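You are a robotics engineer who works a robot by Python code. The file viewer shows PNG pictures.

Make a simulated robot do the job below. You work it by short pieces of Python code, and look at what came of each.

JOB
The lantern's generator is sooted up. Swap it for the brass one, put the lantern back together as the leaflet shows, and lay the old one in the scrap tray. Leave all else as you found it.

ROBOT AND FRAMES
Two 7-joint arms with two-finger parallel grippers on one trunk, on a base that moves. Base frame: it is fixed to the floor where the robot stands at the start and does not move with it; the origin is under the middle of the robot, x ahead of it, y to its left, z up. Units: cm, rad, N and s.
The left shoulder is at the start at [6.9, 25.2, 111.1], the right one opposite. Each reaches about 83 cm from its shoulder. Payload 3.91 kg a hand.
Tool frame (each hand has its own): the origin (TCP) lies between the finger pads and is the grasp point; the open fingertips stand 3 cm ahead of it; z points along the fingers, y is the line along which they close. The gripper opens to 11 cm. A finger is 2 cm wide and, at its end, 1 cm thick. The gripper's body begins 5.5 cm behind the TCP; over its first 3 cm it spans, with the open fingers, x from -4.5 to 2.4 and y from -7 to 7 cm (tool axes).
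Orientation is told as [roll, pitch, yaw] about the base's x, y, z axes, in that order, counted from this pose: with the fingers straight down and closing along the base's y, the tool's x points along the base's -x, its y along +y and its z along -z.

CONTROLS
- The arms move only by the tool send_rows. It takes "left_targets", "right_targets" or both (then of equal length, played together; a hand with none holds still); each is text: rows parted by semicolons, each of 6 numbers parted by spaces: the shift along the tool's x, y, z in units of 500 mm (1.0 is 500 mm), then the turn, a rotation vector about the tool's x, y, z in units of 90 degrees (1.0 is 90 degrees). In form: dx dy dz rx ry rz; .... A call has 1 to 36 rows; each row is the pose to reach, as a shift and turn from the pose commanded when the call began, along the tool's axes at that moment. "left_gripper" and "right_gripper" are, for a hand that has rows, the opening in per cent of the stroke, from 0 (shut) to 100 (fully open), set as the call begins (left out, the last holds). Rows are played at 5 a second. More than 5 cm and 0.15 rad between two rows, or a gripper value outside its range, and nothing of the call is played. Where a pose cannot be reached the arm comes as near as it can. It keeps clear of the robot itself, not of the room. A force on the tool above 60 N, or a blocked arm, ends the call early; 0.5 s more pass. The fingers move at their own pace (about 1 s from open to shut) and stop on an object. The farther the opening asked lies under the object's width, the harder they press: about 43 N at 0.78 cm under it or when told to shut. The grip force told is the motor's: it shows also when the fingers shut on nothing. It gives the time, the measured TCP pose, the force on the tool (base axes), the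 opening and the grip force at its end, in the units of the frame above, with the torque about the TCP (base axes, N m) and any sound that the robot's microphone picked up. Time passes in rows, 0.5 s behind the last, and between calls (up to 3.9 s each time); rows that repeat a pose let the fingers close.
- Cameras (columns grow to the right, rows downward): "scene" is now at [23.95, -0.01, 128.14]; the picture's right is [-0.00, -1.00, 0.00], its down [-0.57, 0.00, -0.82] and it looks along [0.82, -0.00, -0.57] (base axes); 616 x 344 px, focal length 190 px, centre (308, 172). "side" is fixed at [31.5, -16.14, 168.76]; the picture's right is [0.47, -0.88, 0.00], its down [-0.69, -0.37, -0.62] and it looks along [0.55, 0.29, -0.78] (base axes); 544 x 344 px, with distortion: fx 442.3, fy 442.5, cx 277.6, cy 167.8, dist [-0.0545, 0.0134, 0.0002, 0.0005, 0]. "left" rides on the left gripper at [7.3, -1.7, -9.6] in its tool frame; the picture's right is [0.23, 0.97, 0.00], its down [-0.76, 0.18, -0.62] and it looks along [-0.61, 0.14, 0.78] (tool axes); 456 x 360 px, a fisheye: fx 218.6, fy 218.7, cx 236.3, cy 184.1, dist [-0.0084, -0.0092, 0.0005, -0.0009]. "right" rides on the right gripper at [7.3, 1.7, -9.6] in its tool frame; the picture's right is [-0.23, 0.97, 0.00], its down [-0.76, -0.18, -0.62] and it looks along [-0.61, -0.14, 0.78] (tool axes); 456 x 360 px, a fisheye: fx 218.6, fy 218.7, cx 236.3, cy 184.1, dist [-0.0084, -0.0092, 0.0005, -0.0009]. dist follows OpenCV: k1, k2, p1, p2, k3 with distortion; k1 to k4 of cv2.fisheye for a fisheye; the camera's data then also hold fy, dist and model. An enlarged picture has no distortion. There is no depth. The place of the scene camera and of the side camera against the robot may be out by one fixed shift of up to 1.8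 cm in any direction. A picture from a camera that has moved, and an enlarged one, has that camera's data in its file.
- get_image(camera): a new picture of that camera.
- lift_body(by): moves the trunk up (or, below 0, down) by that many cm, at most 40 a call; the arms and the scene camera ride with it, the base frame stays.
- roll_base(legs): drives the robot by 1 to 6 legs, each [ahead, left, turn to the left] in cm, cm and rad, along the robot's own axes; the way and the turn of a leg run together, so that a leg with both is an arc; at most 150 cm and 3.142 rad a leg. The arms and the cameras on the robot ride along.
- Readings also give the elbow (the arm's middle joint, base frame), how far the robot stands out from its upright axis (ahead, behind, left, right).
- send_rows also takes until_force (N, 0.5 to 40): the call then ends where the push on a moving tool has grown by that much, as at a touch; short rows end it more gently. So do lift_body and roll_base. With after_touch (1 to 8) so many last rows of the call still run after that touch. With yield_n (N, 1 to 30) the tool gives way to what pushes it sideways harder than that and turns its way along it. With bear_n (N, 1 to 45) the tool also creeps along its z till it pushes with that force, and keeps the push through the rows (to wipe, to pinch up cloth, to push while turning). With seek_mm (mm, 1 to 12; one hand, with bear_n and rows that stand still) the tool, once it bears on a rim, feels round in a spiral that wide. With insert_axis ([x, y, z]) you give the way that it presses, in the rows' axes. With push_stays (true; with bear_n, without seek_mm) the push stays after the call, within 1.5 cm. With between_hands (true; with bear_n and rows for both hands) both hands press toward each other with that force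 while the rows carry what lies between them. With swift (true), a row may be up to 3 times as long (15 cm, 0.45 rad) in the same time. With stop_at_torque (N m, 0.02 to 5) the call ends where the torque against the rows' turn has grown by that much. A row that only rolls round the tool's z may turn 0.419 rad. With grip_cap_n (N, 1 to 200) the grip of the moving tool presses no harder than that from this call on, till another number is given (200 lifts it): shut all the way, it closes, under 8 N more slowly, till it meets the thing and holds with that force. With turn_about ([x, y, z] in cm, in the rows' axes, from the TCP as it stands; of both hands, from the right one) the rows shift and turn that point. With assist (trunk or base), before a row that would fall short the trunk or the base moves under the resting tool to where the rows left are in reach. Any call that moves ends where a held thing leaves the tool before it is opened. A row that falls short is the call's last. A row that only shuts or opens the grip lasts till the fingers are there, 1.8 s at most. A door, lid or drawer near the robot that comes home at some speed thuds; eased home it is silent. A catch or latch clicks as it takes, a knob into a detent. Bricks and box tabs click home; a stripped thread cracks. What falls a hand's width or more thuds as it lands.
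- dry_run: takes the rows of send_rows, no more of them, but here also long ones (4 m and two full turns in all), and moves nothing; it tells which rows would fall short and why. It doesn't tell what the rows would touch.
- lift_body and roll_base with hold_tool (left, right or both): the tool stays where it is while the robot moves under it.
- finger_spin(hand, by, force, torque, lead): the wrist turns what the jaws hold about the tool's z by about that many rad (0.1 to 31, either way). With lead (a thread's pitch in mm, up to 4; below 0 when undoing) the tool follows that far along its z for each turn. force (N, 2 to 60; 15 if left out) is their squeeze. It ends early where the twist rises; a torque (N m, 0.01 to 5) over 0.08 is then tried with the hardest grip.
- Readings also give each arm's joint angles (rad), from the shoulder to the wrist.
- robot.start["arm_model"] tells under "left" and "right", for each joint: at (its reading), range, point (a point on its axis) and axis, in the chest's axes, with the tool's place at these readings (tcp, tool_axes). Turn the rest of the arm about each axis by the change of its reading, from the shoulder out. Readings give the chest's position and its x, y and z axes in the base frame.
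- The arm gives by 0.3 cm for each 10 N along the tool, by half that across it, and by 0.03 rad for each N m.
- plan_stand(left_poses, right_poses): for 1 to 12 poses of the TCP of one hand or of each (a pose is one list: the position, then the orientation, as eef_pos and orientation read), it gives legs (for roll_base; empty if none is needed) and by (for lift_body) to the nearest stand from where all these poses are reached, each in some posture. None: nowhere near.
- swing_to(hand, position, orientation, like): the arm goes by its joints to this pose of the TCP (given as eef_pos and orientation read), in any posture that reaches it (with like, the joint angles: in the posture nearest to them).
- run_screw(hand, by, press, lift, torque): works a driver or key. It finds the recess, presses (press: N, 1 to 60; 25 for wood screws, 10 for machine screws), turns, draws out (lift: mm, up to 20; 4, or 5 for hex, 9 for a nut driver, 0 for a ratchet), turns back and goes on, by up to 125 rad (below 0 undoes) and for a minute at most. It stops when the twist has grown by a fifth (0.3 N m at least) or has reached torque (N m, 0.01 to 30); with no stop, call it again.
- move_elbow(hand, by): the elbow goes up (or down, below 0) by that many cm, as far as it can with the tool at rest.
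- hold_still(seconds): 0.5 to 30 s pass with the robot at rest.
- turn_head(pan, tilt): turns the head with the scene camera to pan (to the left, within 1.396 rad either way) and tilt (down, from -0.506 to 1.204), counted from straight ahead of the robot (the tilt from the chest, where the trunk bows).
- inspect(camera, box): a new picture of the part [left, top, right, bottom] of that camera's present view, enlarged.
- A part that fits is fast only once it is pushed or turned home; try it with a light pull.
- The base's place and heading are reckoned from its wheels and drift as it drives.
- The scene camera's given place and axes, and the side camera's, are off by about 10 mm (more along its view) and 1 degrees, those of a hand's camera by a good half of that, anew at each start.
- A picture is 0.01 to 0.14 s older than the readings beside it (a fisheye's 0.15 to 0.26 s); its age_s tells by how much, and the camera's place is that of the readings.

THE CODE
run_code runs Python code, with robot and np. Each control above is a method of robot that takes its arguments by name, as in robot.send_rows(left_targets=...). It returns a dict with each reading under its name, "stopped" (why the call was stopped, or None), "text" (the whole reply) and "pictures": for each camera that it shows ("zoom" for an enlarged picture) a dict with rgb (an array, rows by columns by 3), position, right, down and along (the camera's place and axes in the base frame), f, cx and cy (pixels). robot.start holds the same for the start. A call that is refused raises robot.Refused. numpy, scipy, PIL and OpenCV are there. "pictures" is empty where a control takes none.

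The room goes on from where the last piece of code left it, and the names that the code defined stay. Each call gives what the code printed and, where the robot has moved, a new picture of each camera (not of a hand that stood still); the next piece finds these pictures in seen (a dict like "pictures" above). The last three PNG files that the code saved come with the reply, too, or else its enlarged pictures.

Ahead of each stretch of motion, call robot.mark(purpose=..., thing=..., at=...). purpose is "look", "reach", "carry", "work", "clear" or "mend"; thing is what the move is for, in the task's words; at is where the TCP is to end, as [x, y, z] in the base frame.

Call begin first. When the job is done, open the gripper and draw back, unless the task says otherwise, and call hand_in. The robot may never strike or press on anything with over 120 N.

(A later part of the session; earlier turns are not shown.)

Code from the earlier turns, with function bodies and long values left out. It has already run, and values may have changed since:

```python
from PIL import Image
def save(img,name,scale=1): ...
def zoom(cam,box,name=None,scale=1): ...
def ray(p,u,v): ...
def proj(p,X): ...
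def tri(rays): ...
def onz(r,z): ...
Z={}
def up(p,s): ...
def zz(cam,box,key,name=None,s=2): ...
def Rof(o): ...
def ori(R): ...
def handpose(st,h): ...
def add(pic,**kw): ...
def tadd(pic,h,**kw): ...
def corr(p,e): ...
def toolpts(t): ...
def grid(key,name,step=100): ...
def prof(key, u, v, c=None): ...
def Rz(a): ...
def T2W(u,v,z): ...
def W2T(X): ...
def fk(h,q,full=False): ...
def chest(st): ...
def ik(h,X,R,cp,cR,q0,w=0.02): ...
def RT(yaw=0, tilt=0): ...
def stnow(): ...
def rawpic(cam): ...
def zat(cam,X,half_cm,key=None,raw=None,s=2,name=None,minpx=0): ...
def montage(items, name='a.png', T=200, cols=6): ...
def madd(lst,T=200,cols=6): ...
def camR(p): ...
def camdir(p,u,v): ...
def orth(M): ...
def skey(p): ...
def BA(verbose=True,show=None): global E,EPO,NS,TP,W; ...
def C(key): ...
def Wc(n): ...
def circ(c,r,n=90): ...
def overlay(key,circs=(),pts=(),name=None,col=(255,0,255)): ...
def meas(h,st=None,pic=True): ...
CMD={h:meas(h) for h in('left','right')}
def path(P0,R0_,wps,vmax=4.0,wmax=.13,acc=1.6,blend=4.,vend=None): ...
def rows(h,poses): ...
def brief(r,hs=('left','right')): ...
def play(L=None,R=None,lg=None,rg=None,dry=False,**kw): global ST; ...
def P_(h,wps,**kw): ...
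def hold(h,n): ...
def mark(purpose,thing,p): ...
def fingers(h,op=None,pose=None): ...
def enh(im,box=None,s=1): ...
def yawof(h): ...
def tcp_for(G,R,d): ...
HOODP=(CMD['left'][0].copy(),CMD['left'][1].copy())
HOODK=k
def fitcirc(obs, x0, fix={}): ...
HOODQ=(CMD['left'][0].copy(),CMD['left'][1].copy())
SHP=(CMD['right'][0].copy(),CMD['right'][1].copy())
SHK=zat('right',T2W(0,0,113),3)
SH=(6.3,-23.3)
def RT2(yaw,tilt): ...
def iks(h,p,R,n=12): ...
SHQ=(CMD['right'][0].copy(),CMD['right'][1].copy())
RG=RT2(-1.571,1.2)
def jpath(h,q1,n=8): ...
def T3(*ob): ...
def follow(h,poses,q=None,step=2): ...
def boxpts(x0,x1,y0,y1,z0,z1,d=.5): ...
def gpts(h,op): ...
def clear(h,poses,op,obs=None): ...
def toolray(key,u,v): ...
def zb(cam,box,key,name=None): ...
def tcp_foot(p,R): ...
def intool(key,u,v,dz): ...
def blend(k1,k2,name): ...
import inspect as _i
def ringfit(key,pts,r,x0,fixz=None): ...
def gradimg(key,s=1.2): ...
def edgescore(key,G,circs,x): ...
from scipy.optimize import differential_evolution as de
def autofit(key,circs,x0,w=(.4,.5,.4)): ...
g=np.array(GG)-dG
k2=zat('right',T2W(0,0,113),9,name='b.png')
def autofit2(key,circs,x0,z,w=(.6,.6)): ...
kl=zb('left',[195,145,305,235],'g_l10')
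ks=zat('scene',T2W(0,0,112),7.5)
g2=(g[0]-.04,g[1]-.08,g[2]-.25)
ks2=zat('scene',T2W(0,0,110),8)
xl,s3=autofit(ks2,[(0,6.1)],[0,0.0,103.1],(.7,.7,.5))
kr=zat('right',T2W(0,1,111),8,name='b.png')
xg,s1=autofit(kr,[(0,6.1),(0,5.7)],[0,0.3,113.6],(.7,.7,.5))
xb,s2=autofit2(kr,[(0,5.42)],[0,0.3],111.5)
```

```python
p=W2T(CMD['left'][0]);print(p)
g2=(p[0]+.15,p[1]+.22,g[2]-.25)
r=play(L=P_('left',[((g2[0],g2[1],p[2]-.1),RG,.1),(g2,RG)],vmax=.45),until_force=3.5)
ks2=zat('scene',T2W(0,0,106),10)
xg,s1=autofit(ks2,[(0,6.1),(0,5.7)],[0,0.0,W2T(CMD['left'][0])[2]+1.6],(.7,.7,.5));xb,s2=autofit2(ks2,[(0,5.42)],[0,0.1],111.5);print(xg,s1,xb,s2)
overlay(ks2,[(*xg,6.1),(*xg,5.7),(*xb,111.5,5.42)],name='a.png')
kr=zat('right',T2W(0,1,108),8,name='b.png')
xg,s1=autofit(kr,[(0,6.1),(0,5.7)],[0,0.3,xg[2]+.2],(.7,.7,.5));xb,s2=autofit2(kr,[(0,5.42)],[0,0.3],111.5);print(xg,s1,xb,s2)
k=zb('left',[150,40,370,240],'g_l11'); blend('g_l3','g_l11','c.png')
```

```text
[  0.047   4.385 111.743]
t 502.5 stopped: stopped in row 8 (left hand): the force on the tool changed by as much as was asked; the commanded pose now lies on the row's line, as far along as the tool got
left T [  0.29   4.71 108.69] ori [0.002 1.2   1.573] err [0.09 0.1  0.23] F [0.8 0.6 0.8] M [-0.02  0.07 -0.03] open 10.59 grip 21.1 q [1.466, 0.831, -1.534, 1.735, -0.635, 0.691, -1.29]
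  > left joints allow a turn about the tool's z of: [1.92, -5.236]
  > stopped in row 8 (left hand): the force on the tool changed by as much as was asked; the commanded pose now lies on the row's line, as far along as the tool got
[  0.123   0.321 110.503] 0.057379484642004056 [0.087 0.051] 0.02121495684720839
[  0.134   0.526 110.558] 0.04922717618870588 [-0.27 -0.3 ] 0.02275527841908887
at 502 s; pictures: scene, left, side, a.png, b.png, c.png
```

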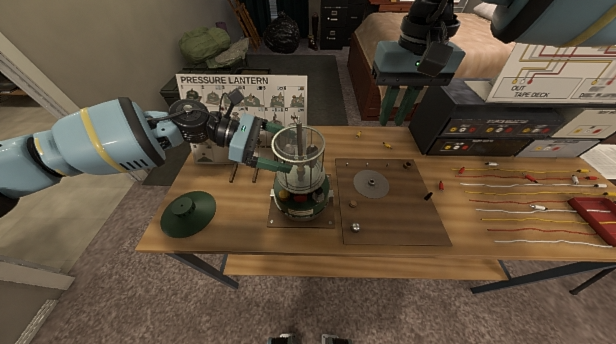

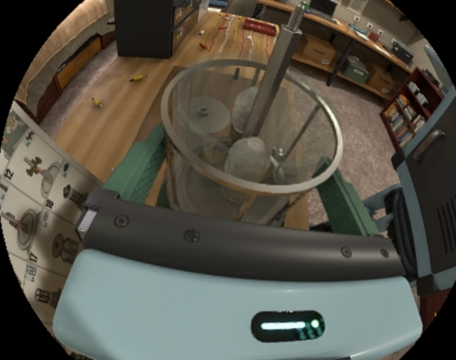

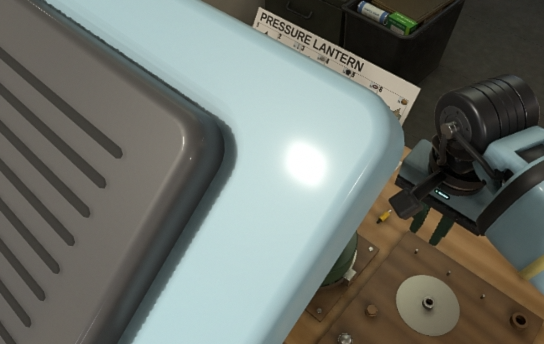

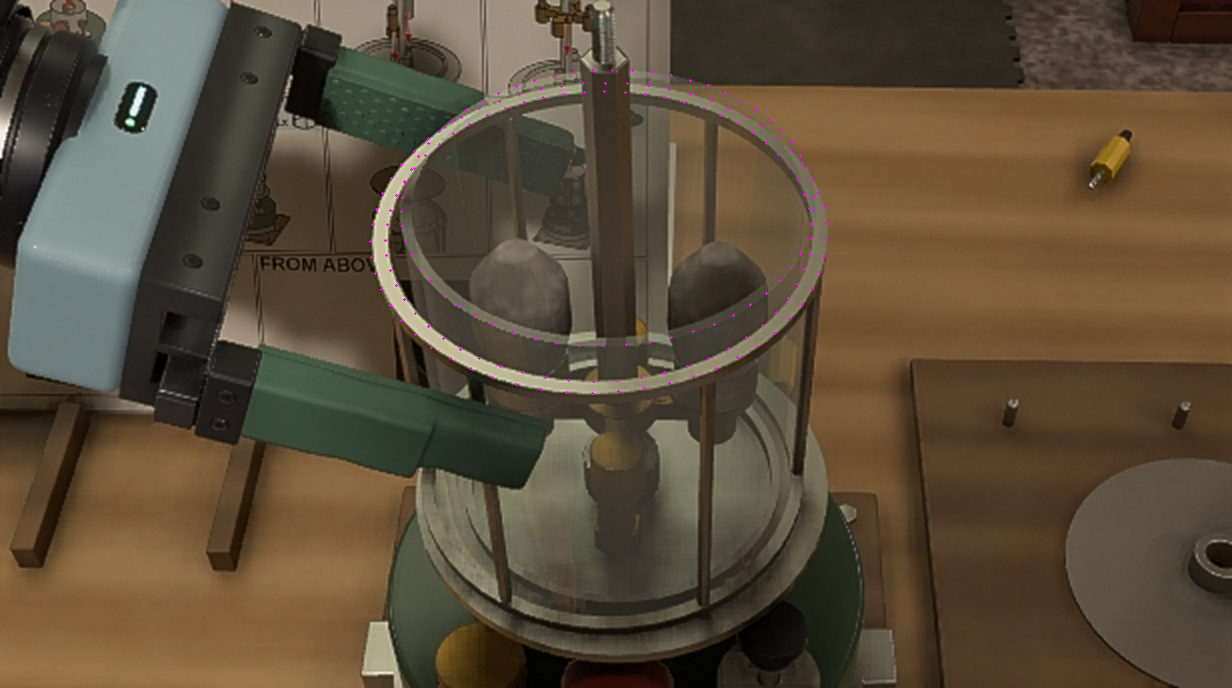

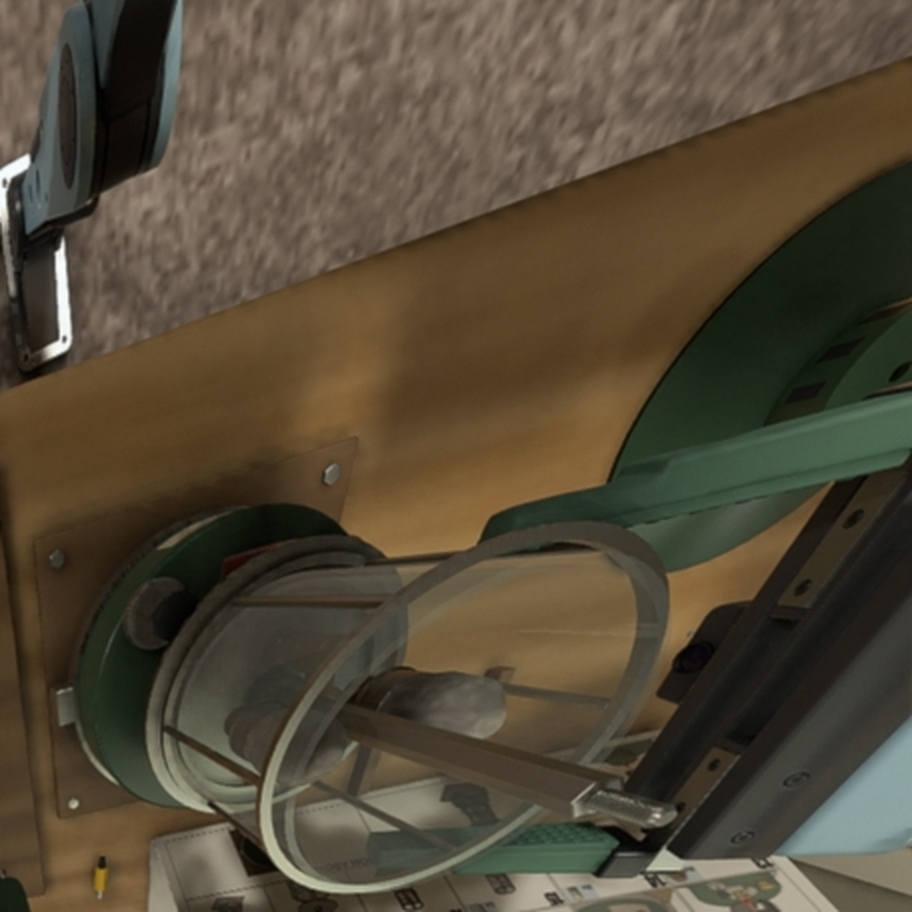

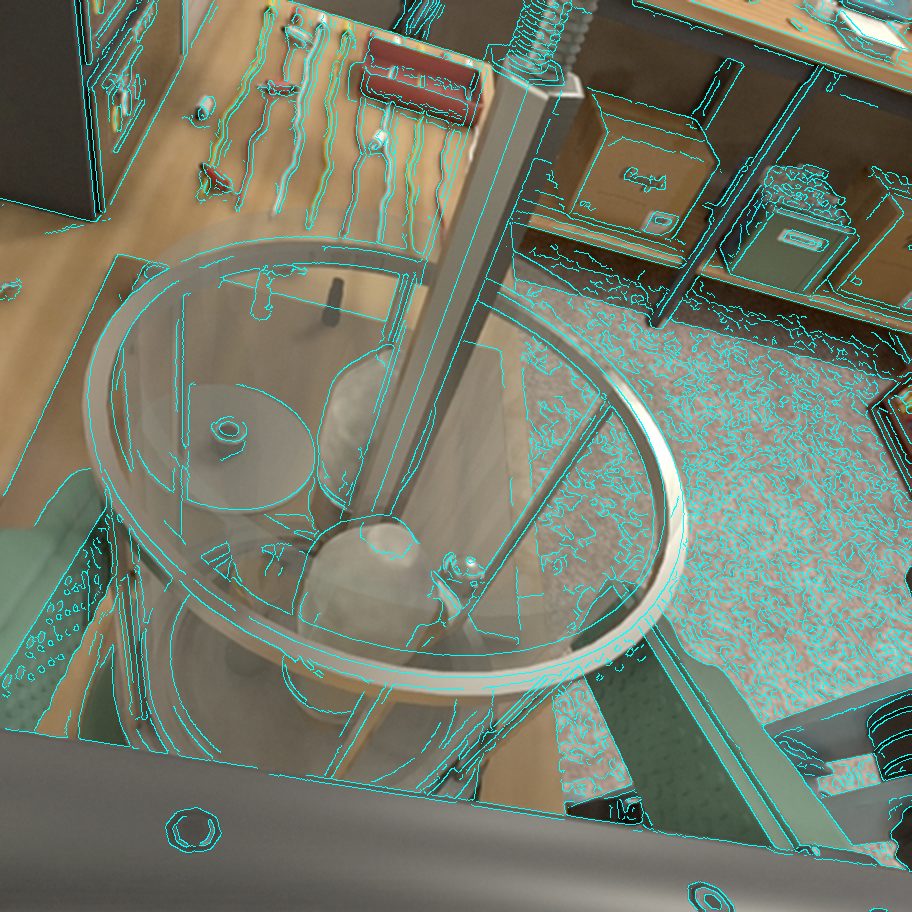

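```python
p=W2T(CMD['left'][0]);print(p,W2T(SHQ[0]),W2T(SHP[0]),W2T(HOODQ[0]),W2T(HOODP[0]),W2T(CMD['right'][0]))
q=(p[0]-.06,p[1]-.16,p[2])
r=play(L=[(T2W(*q),RG)]*2,until_force=4)
mark('clear','guard',(q[0],q[1]+7,q[2]))
r=play(L=hold('left',2),lg=100)
ks2=zat('scene',T2W(0,0,106),10)
xg,s1=autofit(ks2,[(0,6.1),(0,5.7)],[0,0.0,110.5],(.7,.7,.5));xb,s2=autofit2(ks2,[(0,5.42)],[0,0.1],111.5);print(xg,s1,xb,s2)
hq=W2T(HOODQ[0]);sq=W2T(SHQ[0])
Lh=P_('left',[((q[0],q[1]+8,q[2]),RG,3),((hq[0]+1,hq[1]-8,106),slerp(RG,RT(0),.6) if 'slerp' in globals() else RT(0),5),((hq[0],hq[1],hq[2]+8),RT(0),3),((hq[0],hq[1],hq[2]+4.5),RT(0))])
Rh=P_('right',[((sq[0],sq[1],sq[2]+10),RT(0),5),((sq[0],sq[1],sq[2]+2.5),RT(0))])
print('slerp' in globals(),len(Lh),len(Rh));play(L=Lh,R=Rh,dry=True)
Image.fromarray(Z[SHK]['rgb']).save('a.png');Image.fromarray(Z[HOODK]['rgb']).save('b.png')
for k in(SHK,HOODK):print(k,{a:b for a,b in Z[k].items() if a not in('rgb','st')})
```

```text
[  0.24    4.673 108.683] [  6.322 -23.24   90.568] [  0.13   0.22 115.15] [-5.338 35.015 91.971] [  0.1    0.12 117.55] [ -1. -18. 120.]
t 503.1 stopped: None
left T [  0.24   4.57 108.75] ori [0.001 1.2   1.569] err [0.06 0.06 0.07] F [-0.3  0.4  0.5] M [0.01 0.04 0.02] open 10.59 grip 21.4 q [1.466, 0.829, -1.536, 1.735, -0.637, 0.691, -1.288]
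  > left joints allow a turn about the tool's z of: [1.92, -5.236]
t 503.9 stopped: None
left T [  0.19   4.55 108.75] ori [0.001 1.2   1.571] err [0.01 0.04 0.07] F [ 0.2  0.3 -0.3] M [0.05 0.01 0.03] open 10.97 grip 0.0 q [1.466, 0.831, -1.536, 1.737, -0.637, 0.689, -1.286]
  > left joints allow a turn about the tool's z of: [1.92, -5.236]
[  0.204   0.234 110.381] 0.057471047039236875 [0.088 0.057] 0.02147048939869349
False 23 10
23 every row is in reach
z125 {'position': array([ 65.82,   2.89, 124.9 ]), 'right': array([0.444, 0.896, 0.003]), 'down': array([ 0.7  , -0.349,  0.623]), 'along': array([ 0.559, -0.274, -0.782]), 'f': 1861.8, 'cx': 460.7, 'cy': 616.7, 'age_s': 0.212, 'cam': 'right', 'ep': 1}
z118 {'position': array([ 64.93,  -0.52, 127.14]), 'right': array([-0.004,  1.   ,  0.003]), 'down': array([0.78 , 0.001, 0.626]), 'along': array([ 0.626,  0.004, -0.78 ]), 'f': 1092.0, 'cx': 389.3, 'cy': 603.1, 'age_s': 0.249, 'cam': 'left', 'ep': 1}
at 504 s; pictures: scene, left, side, a.png, b.png
```

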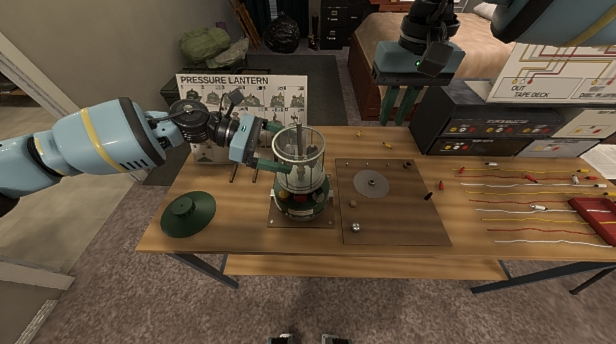

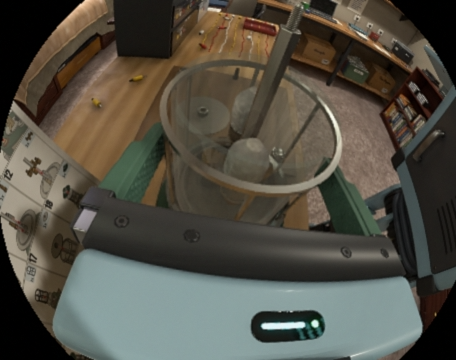

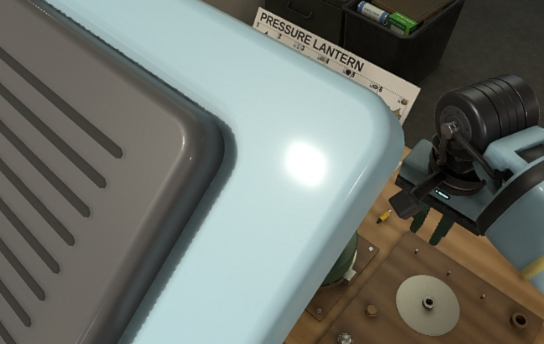

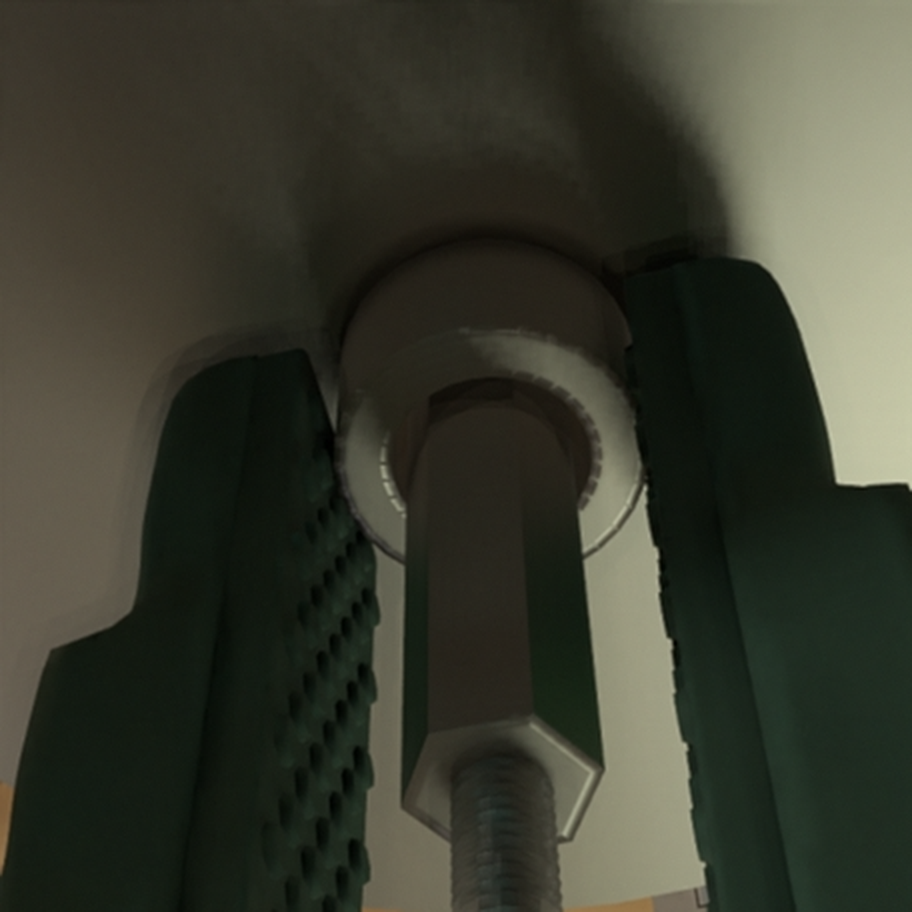

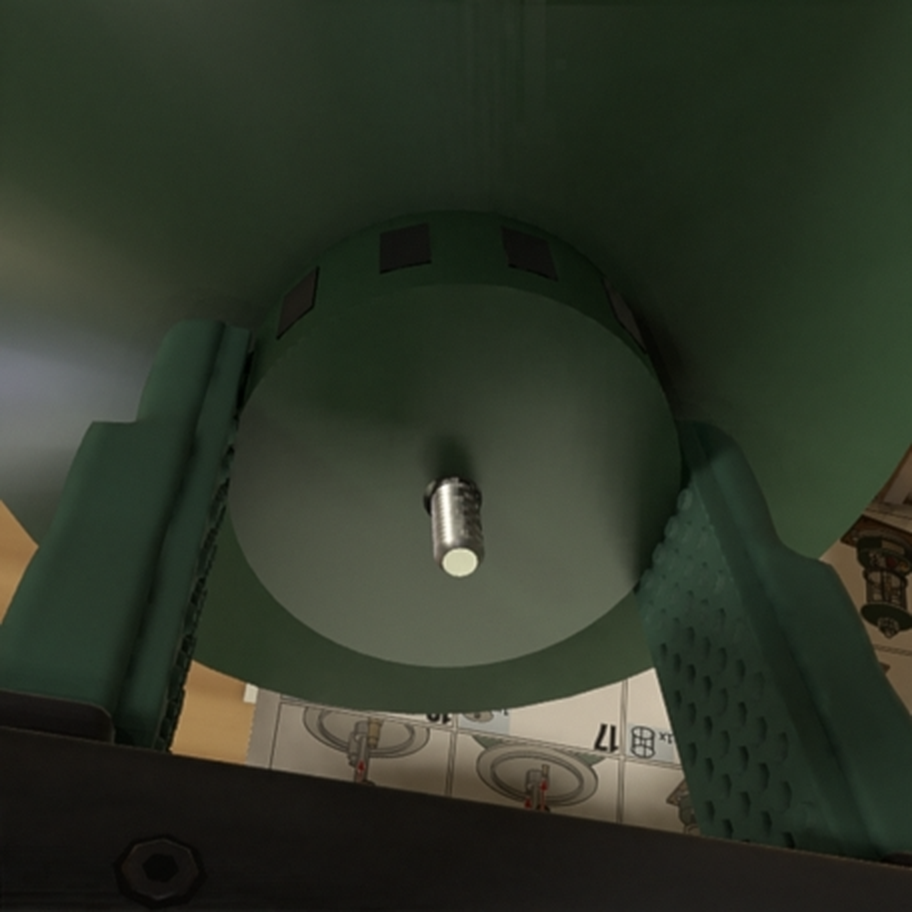

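```python
Lh=P_('left',[((q[0],q[1]+9,q[2]),RG)],vmax=2.2,acc=.8)
mark('reach','heat plate',sq)
Rh=P_('right',[((sq[0],sq[1],sq[2]+10),RT(0),5),((sq[0],sq[1],sq[2]+2.0),RT(0))])
r=play(L=Lh,R=Rh,rg=36)
k=zat('right',T2W(sq[0],sq[1],87.5),4.5)
overlay(k,[(SH[0],SH[1],87.9,1.07),(SH[0],SH[1],86.8,5.95)],pts=fingers('right',pose=(T2W(*sq),RT(0))),name='a.png');print(k,SH)
k2=zat('left',T2W(0,0,114),7,name='b.png')
```

```text
t 506.2 stopped: None
left T [  0.22  13.53 108.72] ori [0.001 1.2   1.569] err [0.04 0.01 0.04] F [-0.4  0.6  0.3] M [-0.   -0.03  0.01] open 10.97 grip 0.1 q [1.403, 0.998, -1.45, 1.691, -0.567, 0.89, -1.414]
right T [  6.24 -23.18  92.61] ori [-0.001  0.    -0.   ] err [-0.08  0.06  0.04] F [ 0.2 -0.3  0.9] M [ 0.02  0.01 -0.03] open 3.97 grip 0.0 q [1.58, 0.553, -1.794, 1.393, -1.634, 1.265, -2.276]
  > left joints allow a turn about the tool's z of: [1.745, -5.061]
  > right joints allow a turn about the tool's z of: [5.236, -0.698]
z182 (6.3, -23.3)
at 506 s; pictures: scene, right, left, side, a.png, b.png
```

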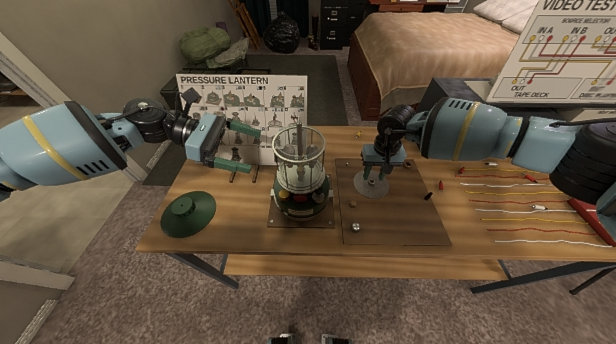

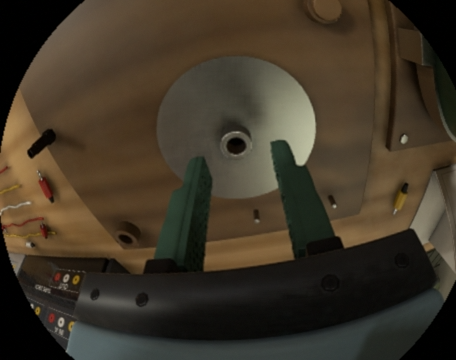

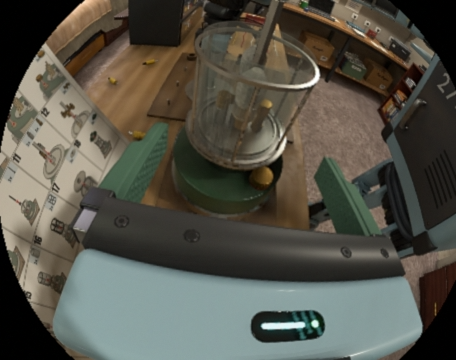

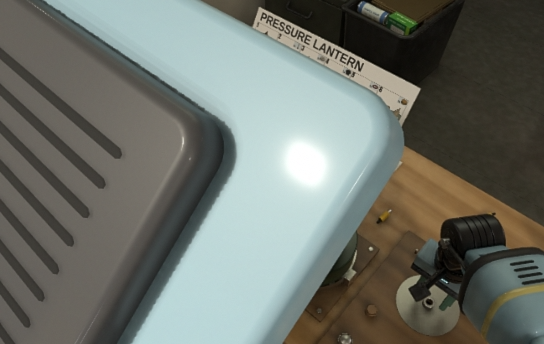

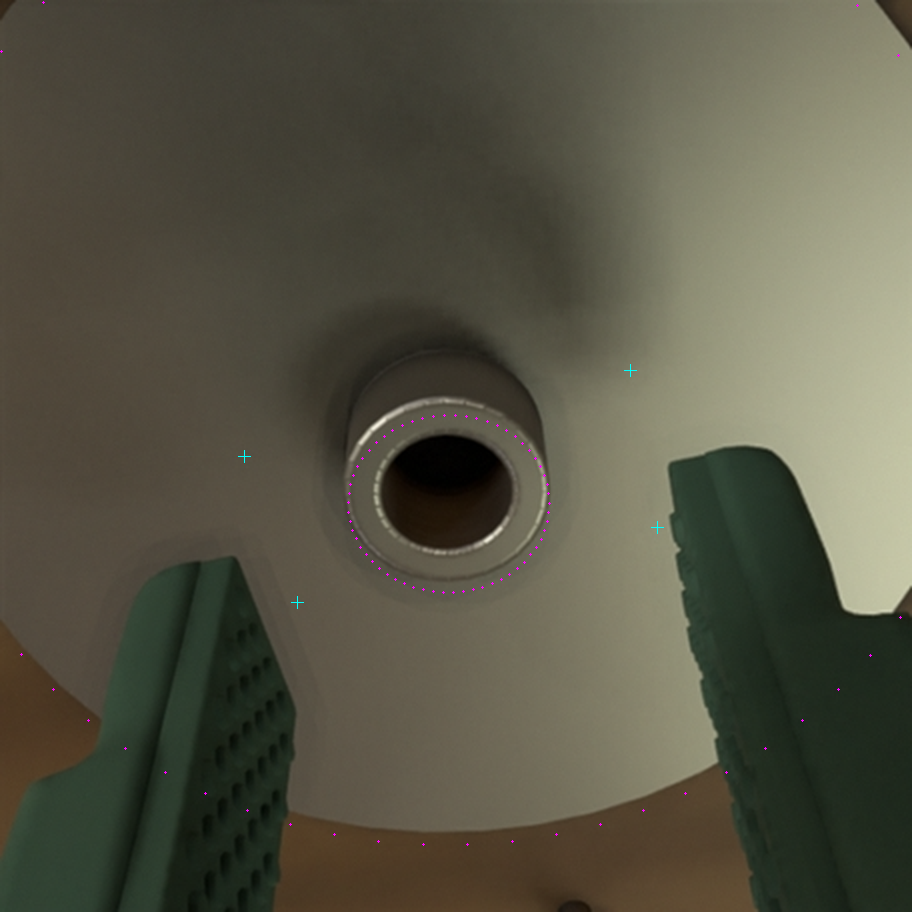

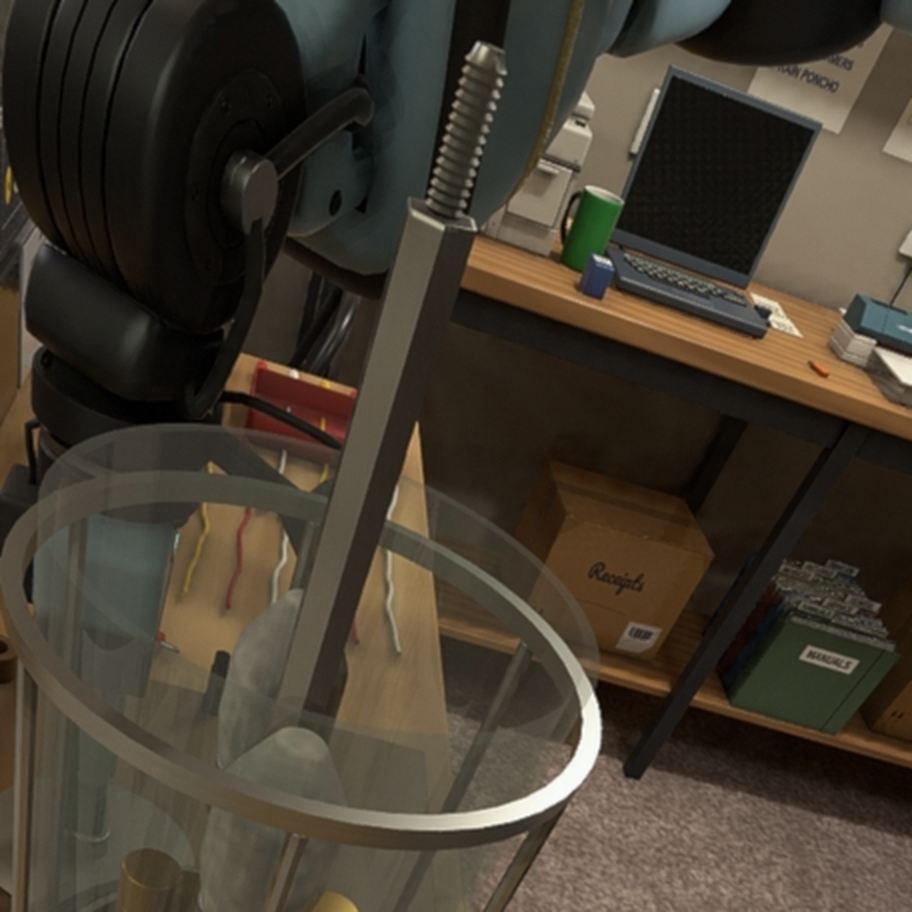

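```python
def camc(key,x):
    c=C(key);return np.array([c['right'],c['down'],c['along']])@(T2W(*x)-c['position'])
kk=zat('right',T2W(sq[0],sq[1],87.5),8.5)
xp,s=autofit(kk,[(0,5.95)],[6.2,-23.3,86.7]);print('plate',xp,s)
xh,s=autofit(k,[(0,1.07),(0,.7)],[6.2,-23.3,87.8]);print('hub',xh,s)
xr,s=autofit(SHK,[(0,1.07),(0,.7)],[0.1,0.1,112.6]);print('ref',xr,s,camc(SHK,xr), W2T(handpose(Z[SHK]['st'],'right')[0]))
overlay(SHK,[(*xr,1.07),(*xr,.7)],name='a.png');overlay(k,[(*xh,1.07),(*xh,.7)],name='b.png')
print('needed TCP', np.array(W2T(C(k)['position'])), xh-(xr-W2T(C(SHK)['position'])), W2T(CMD['right'][0])+xh-(xr-W2T(C(SHK)['position']))-W2T(C(k)['position']))
```

```text
plate [  6.082 -23.323  86.703] 0.026119937187295262
hub [  6.165 -23.312  87.787] 0.05893940578173091
ref [  0.132   0.208 112.808] 0.035376125162617414 [ 0.206 -1.086 13.084] [  0.042   0.037 115.15 ]
needed TCP [ -0.937 -21.682 101.026] [ -1.072 -21.911  98.654] [  6.187 -23.469  90.196]
at 506 s; pictures: a.png, b.png
```

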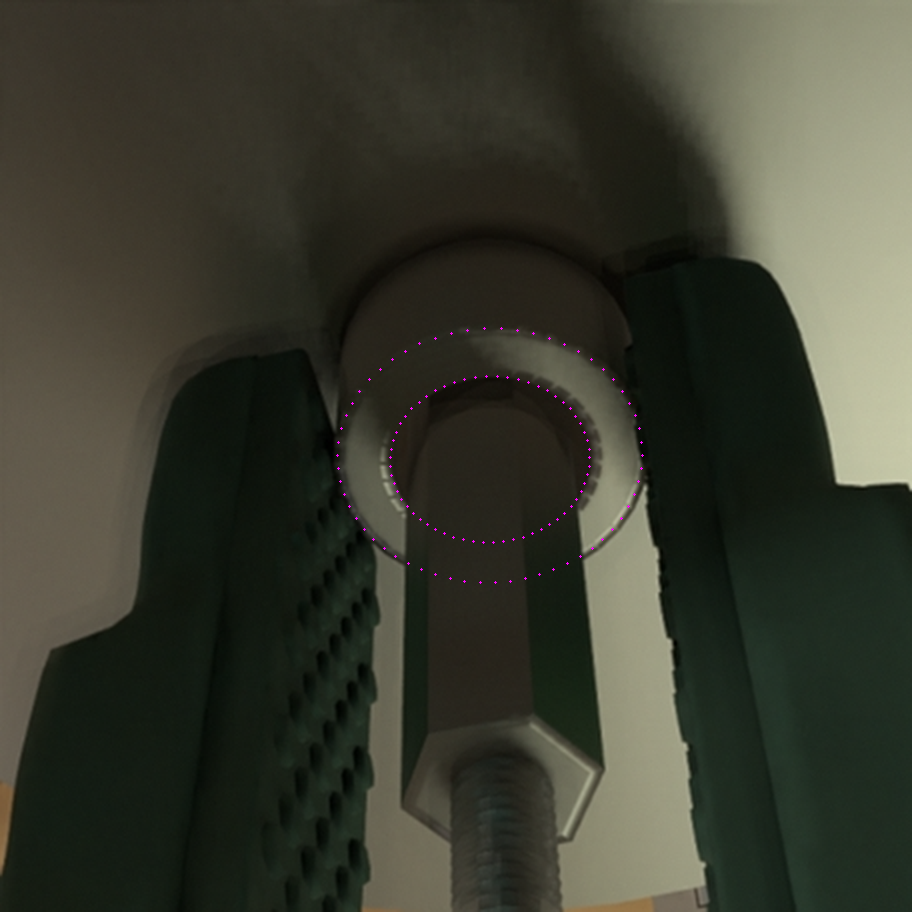

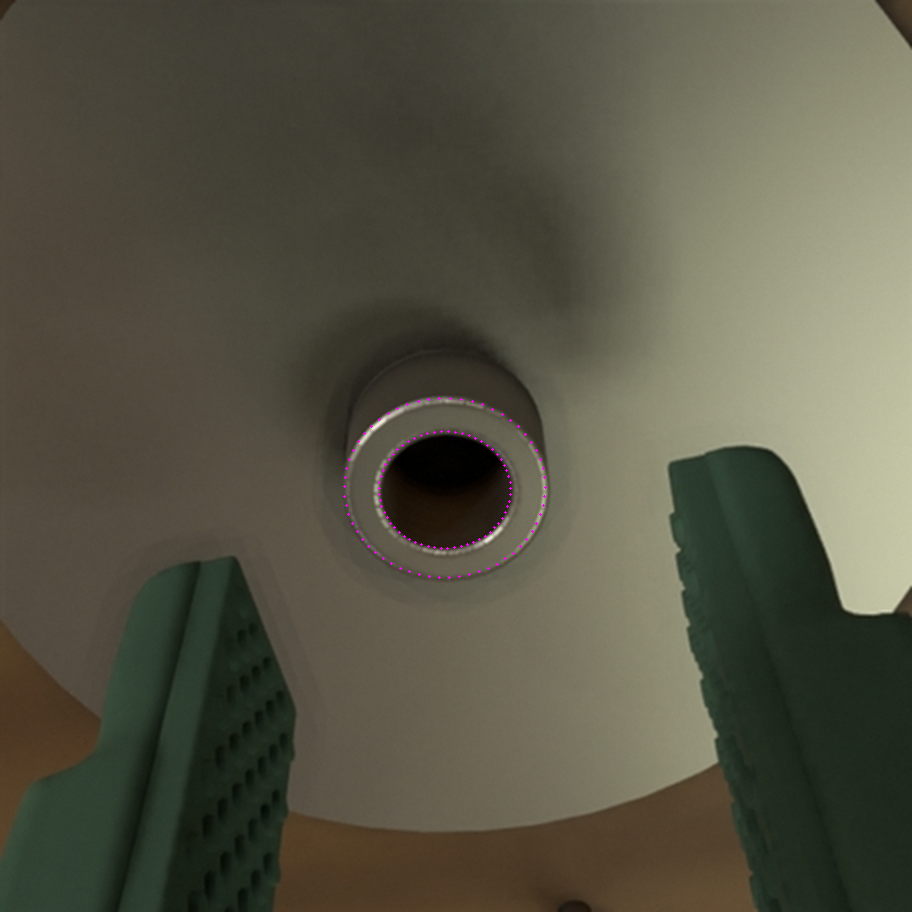

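```python
sq2=(6.19,-23.42,90.25);mark('reach','heat plate',sq2)
r=play(R=P_('right',[(sq2,RT(0))],vmax=.8),until_force=4)
r=play(R=hold('right',5),rg=0,grip_cap_n=25)
k=zat('right',T2W(sq2[0],sq2[1],87.8),3.3)
xh,s=autofit(k,[(0,1.07),(0,.7)],[6.2,-23.3,87.8]);print('hub',xh,s,camc(k,xh),camc(SHK,xr))
overlay(k,[(*xh,1.07),(*xh,.7)],name='b.png')
c=C(k);Rc=np.array([c['right'],c['down'],c['along']]);dS=W2T(T2W(0,0,0)+Rc.T@(camc(k,xh)-camc(SHK,xr)));print(dS)
```

```text
t 507.5 stopped: None
right T [  6.18 -23.38  90.32] ori [-0.001  0.    -0.   ] err [-0.01  0.04  0.07] F [-0.6 -0.   0. ] M [-0.02 -0.    0.01] open 3.97 grip 0.2 q [1.559, 0.543, -1.833, 1.37, -1.637, 1.213, -2.281]
  > right joints allow a turn about the tool's z of: [5.236, -0.698]
t 509.3 stopped: None
right T [  6.18 -23.35  90.31] ori [-0.001  0.    -0.   ] err [-0.01  0.07  0.06] F [0.6 0.6 0.4] M [ 0.02 -0.01  0.03] open 2.13 grip 22.1 q [1.557, 0.541, -1.831, 1.365, -1.637, 1.213, -2.283]
  > right joints allow a turn about the tool's z of: [5.236, -0.698]
hub [  6.405 -23.31   87.972] 0.05423476353762321 [ 0.222 -0.935 13.13 ] [ 0.206 -1.086 13.084]
[ 0.146 -0.019  0.059]
at 509 s; pictures: scene, right, side, b.png
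```

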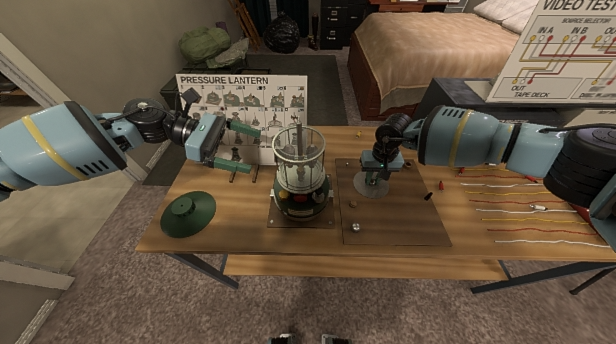

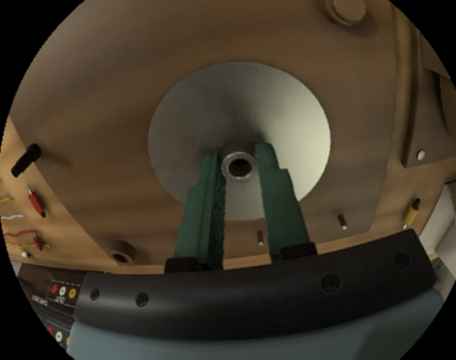

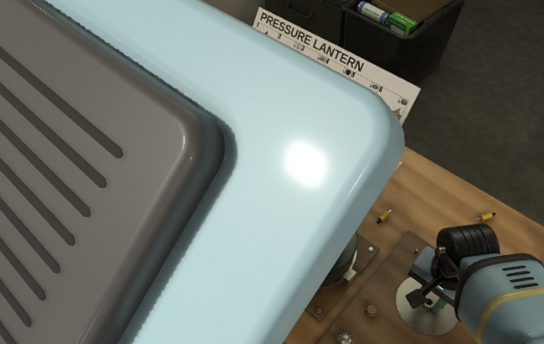

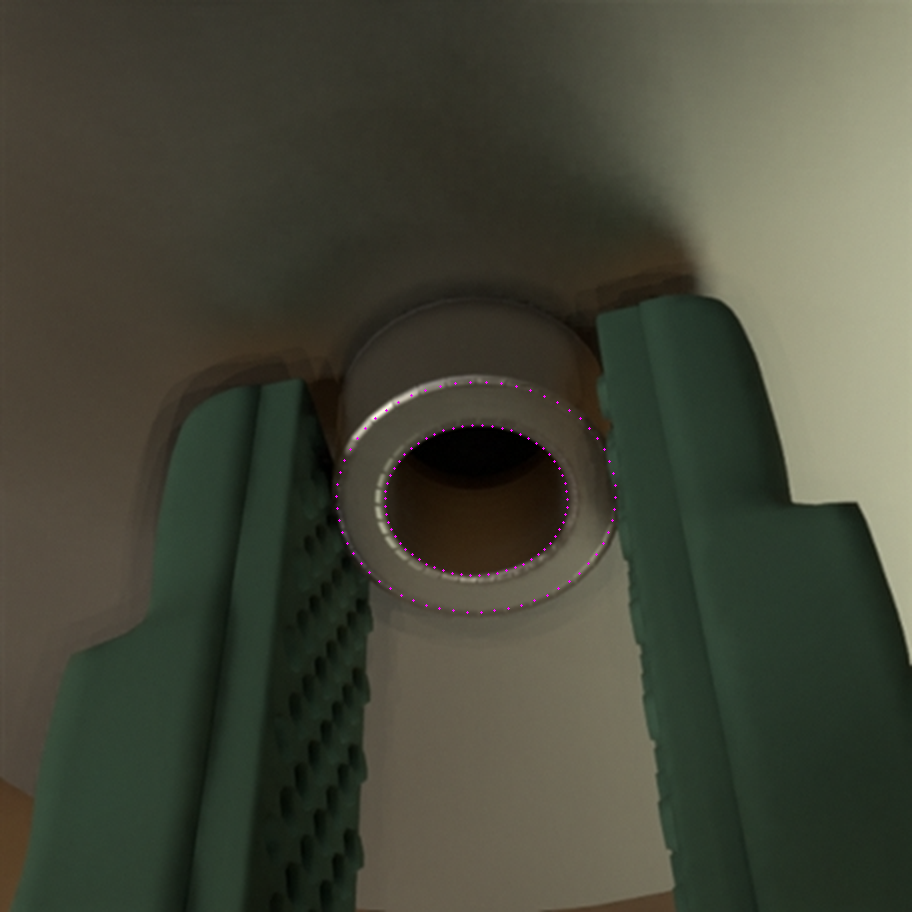

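```python
sp=(0.0,0.24,115.1);mark('carry','heat plate',sp)
r=play(R=P_('right',[((sq2[0],sq2[1],124),RT(0),6),((sp[0],sp[1],124),RT(0),2),((sp[0],sp[1],121.7),RT(0))]))
k=zat('right',T2W(0,0,119.3),3.3,name='a.png')
k2=zat('left',T2W(0,0,117),7,name='b.png');k3=zat('scene',T2W(0,0,117),8,name='c.png');print(k,k2,k3)
```

```text
t 513.4 stopped: None
right T [ -0.05   0.24 121.66] ori [-0.001  0.    -0.   ] err [-0.05  0.   -0.04] F [ 0.8 -0.1 -0.5] M [ 0.04 -0.02  0.01] open 2.13 grip 22.9 q [2.042, 0.063, -1.581, 1.271, -1.258, 1.679, -1.913]
  > right joints allow a turn about the tool's z of: [5.236, -1.047]
z186 None z187
at 513 s; pictures: scene, right, side, a.png, c.png
```

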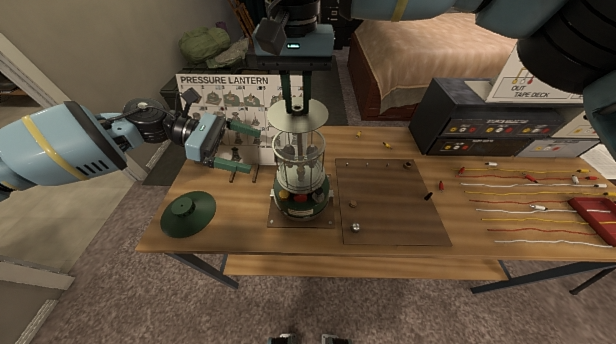

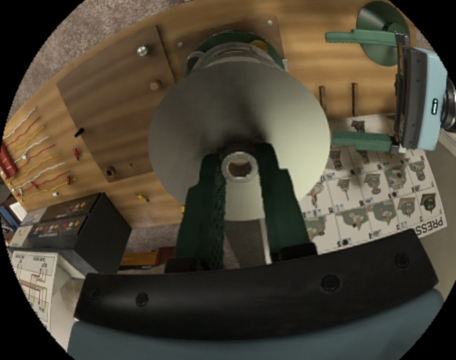

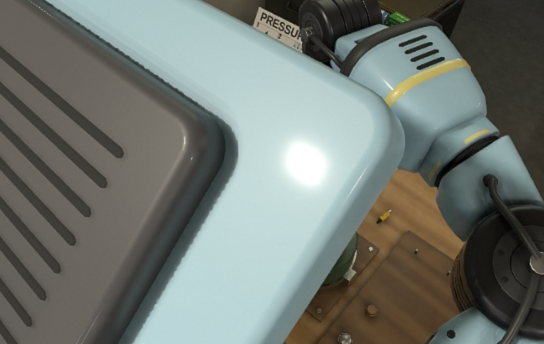

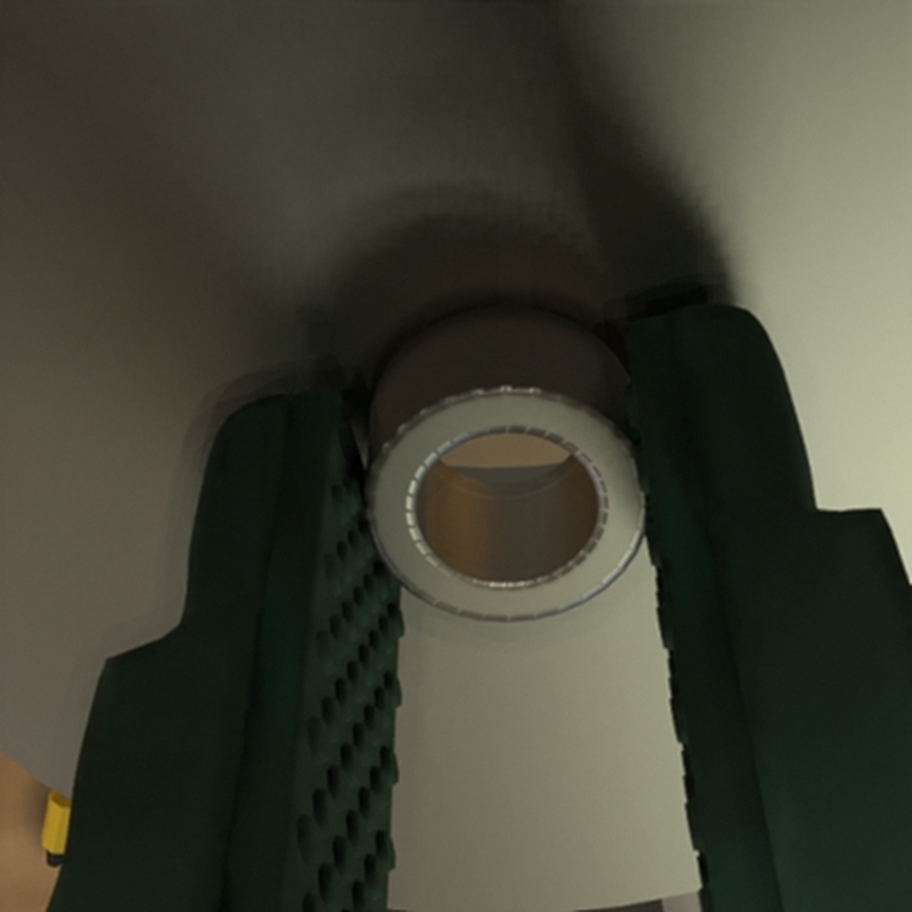

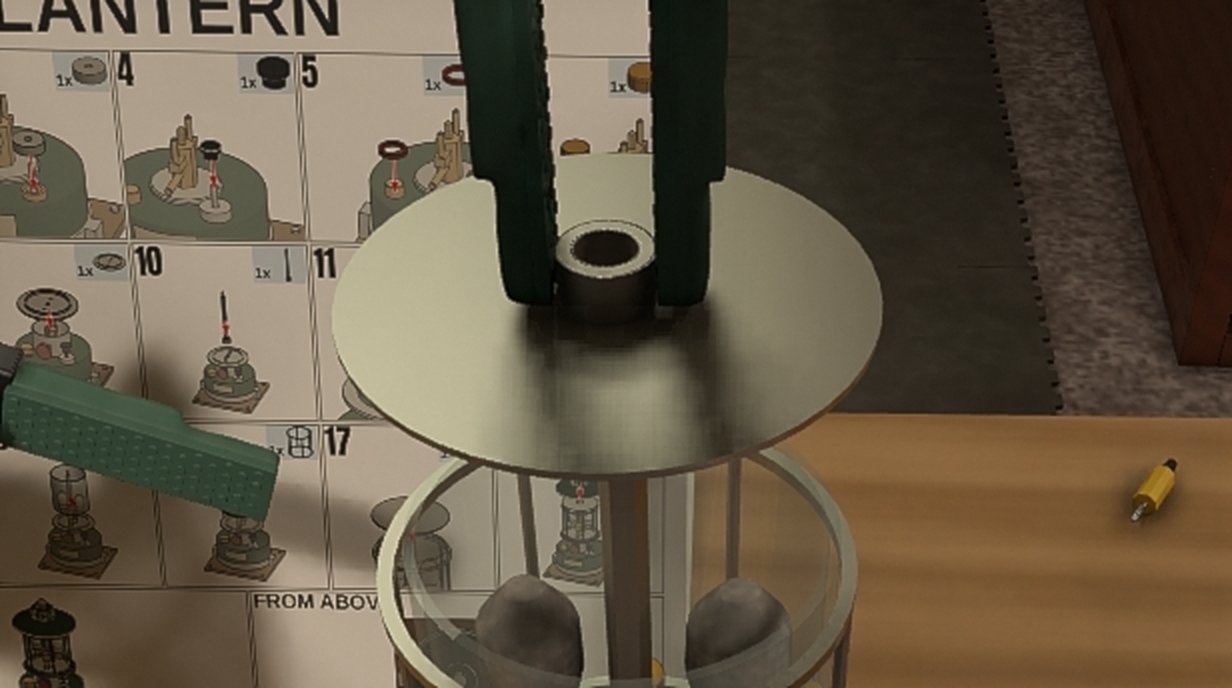

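```python
xp,s=autofit(k3,[(0,5.95)],[0.1,0.1,118.2]);print('plate',xp,s)
xh,s=autofit(k3,[(0,1.07),(0,.7)],[0.1,0.1,119.3]);print('hub',xh,s)
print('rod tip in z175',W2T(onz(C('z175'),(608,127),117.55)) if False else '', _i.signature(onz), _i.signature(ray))
print(W2T(C('z175')['position']),W2T(C(k3)['position']))
k2=zat('left',T2W(0,0,114.5),8.5,name='b.png')
print(k2)
overlay(k3,[(*xp,5.95),(*xh,1.07)],name='a.png')
```

```text
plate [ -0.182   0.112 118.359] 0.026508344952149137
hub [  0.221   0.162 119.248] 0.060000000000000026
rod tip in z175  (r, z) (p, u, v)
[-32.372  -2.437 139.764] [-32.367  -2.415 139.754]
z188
at 513 s; pictures: b.png, a.png
```

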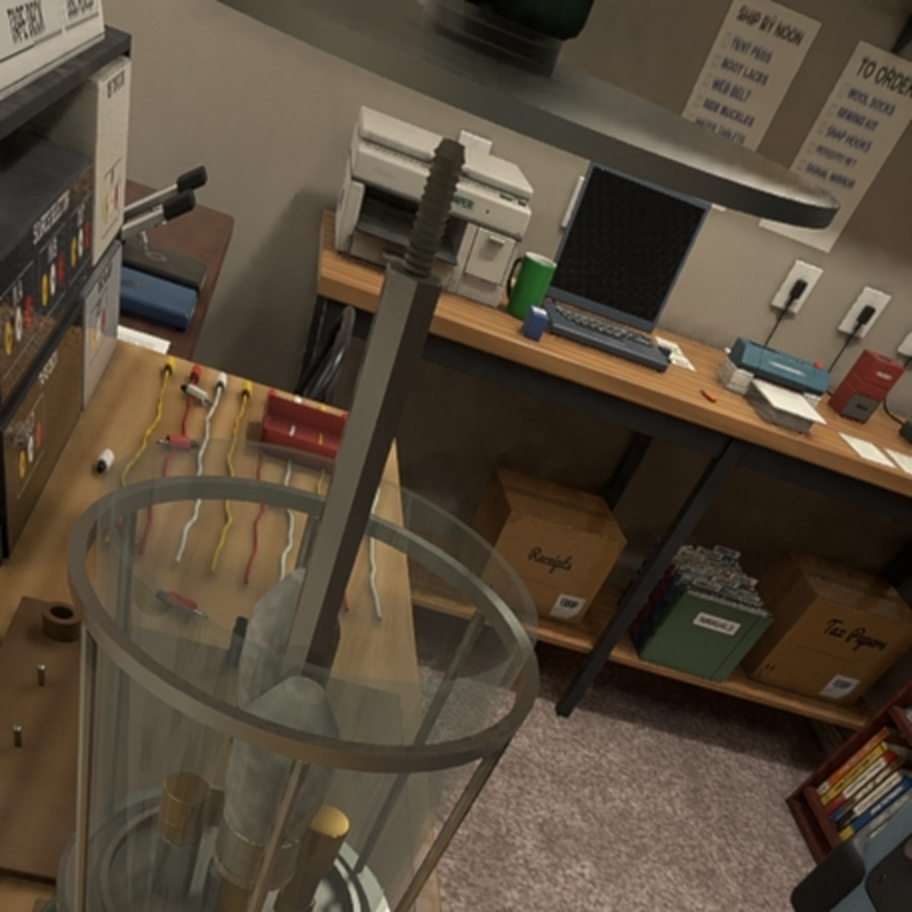

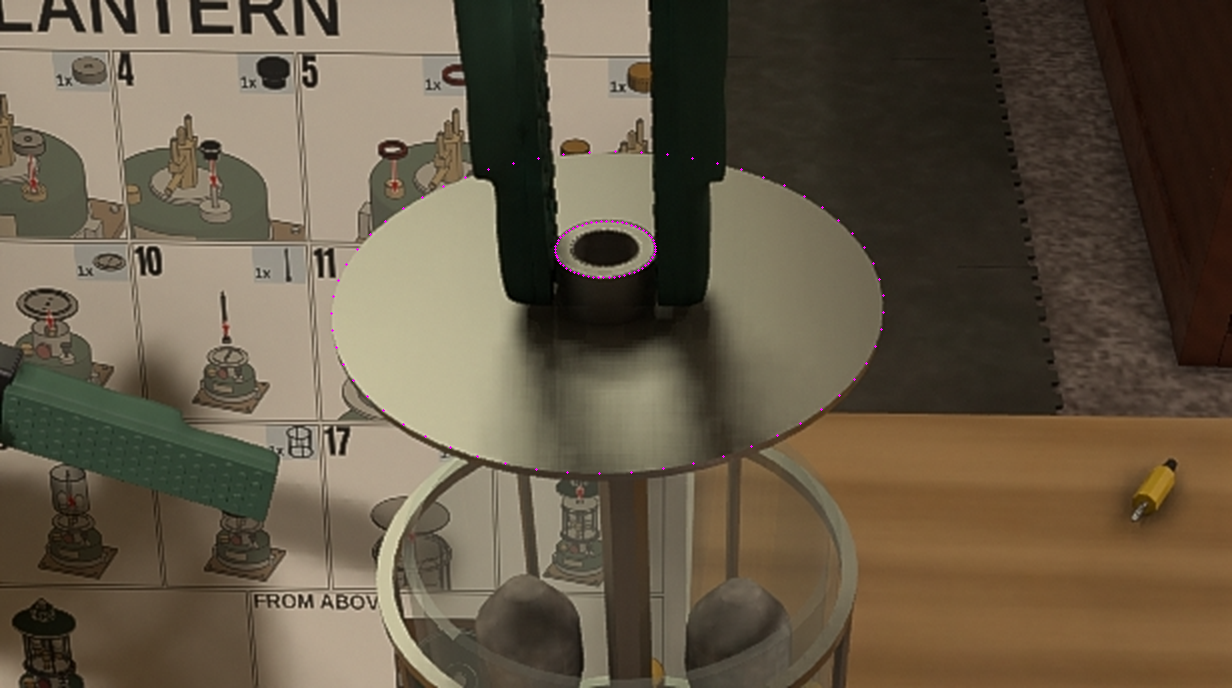

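```python
rt=W2T(onz(ray(C('z175'),608,127),117.55));print(rt)
dv=(rt[1]-.08*rt[0])-.135;print(dv)
sp=(0.11,0.24+float(np.clip(dv,-.15,.15)),114.85)
r=play(R=P_('right',[((sp[0],sp[1],121.1),RT(0),.3),(sp,RT(0))],vmax=.5),until_force=3)
k=zat('right',T2W(0,0,W2T(CMD['right'][0])[2]-2.3),3.3,name='a.png')
k2=zat('left',T2W(0,0,113),8,name='b.png');k3=zat('scene',T2W(0,0,112),8,name='c.png');print(k,k2,k3)
```

```text
[ -0.178  -0.037 117.55 ]
-0.15817791087891317
t 517.1 stopped: stopped in row 14 (right hand): the force on the tool changed by as much as was asked; the commanded pose now lies on the row's line, as far along as the tool got
right T [  0.12   0.07 115.  ] ori [-0.001  0.    -0.   ] err [ 0.01 -0.02  0.15] F [-0.2  0.5 -0.2] M [-0.02 -0.01 -0.01] open 2.13 grip 23.2 q [1.957, 0.084, -1.655, 1.354, -1.319, 1.566, -1.878]
  > right joints allow a turn about the tool's z of: [5.236, -1.047]
  > stopped in row 14 (right hand): the force on the tool changed by as much as was asked; the commanded pose now lies on the row's line, as far along as the tool got
z189 z190 z191
at 517 s; pictures: scene, right, side, a.png, b.png, c.png
```

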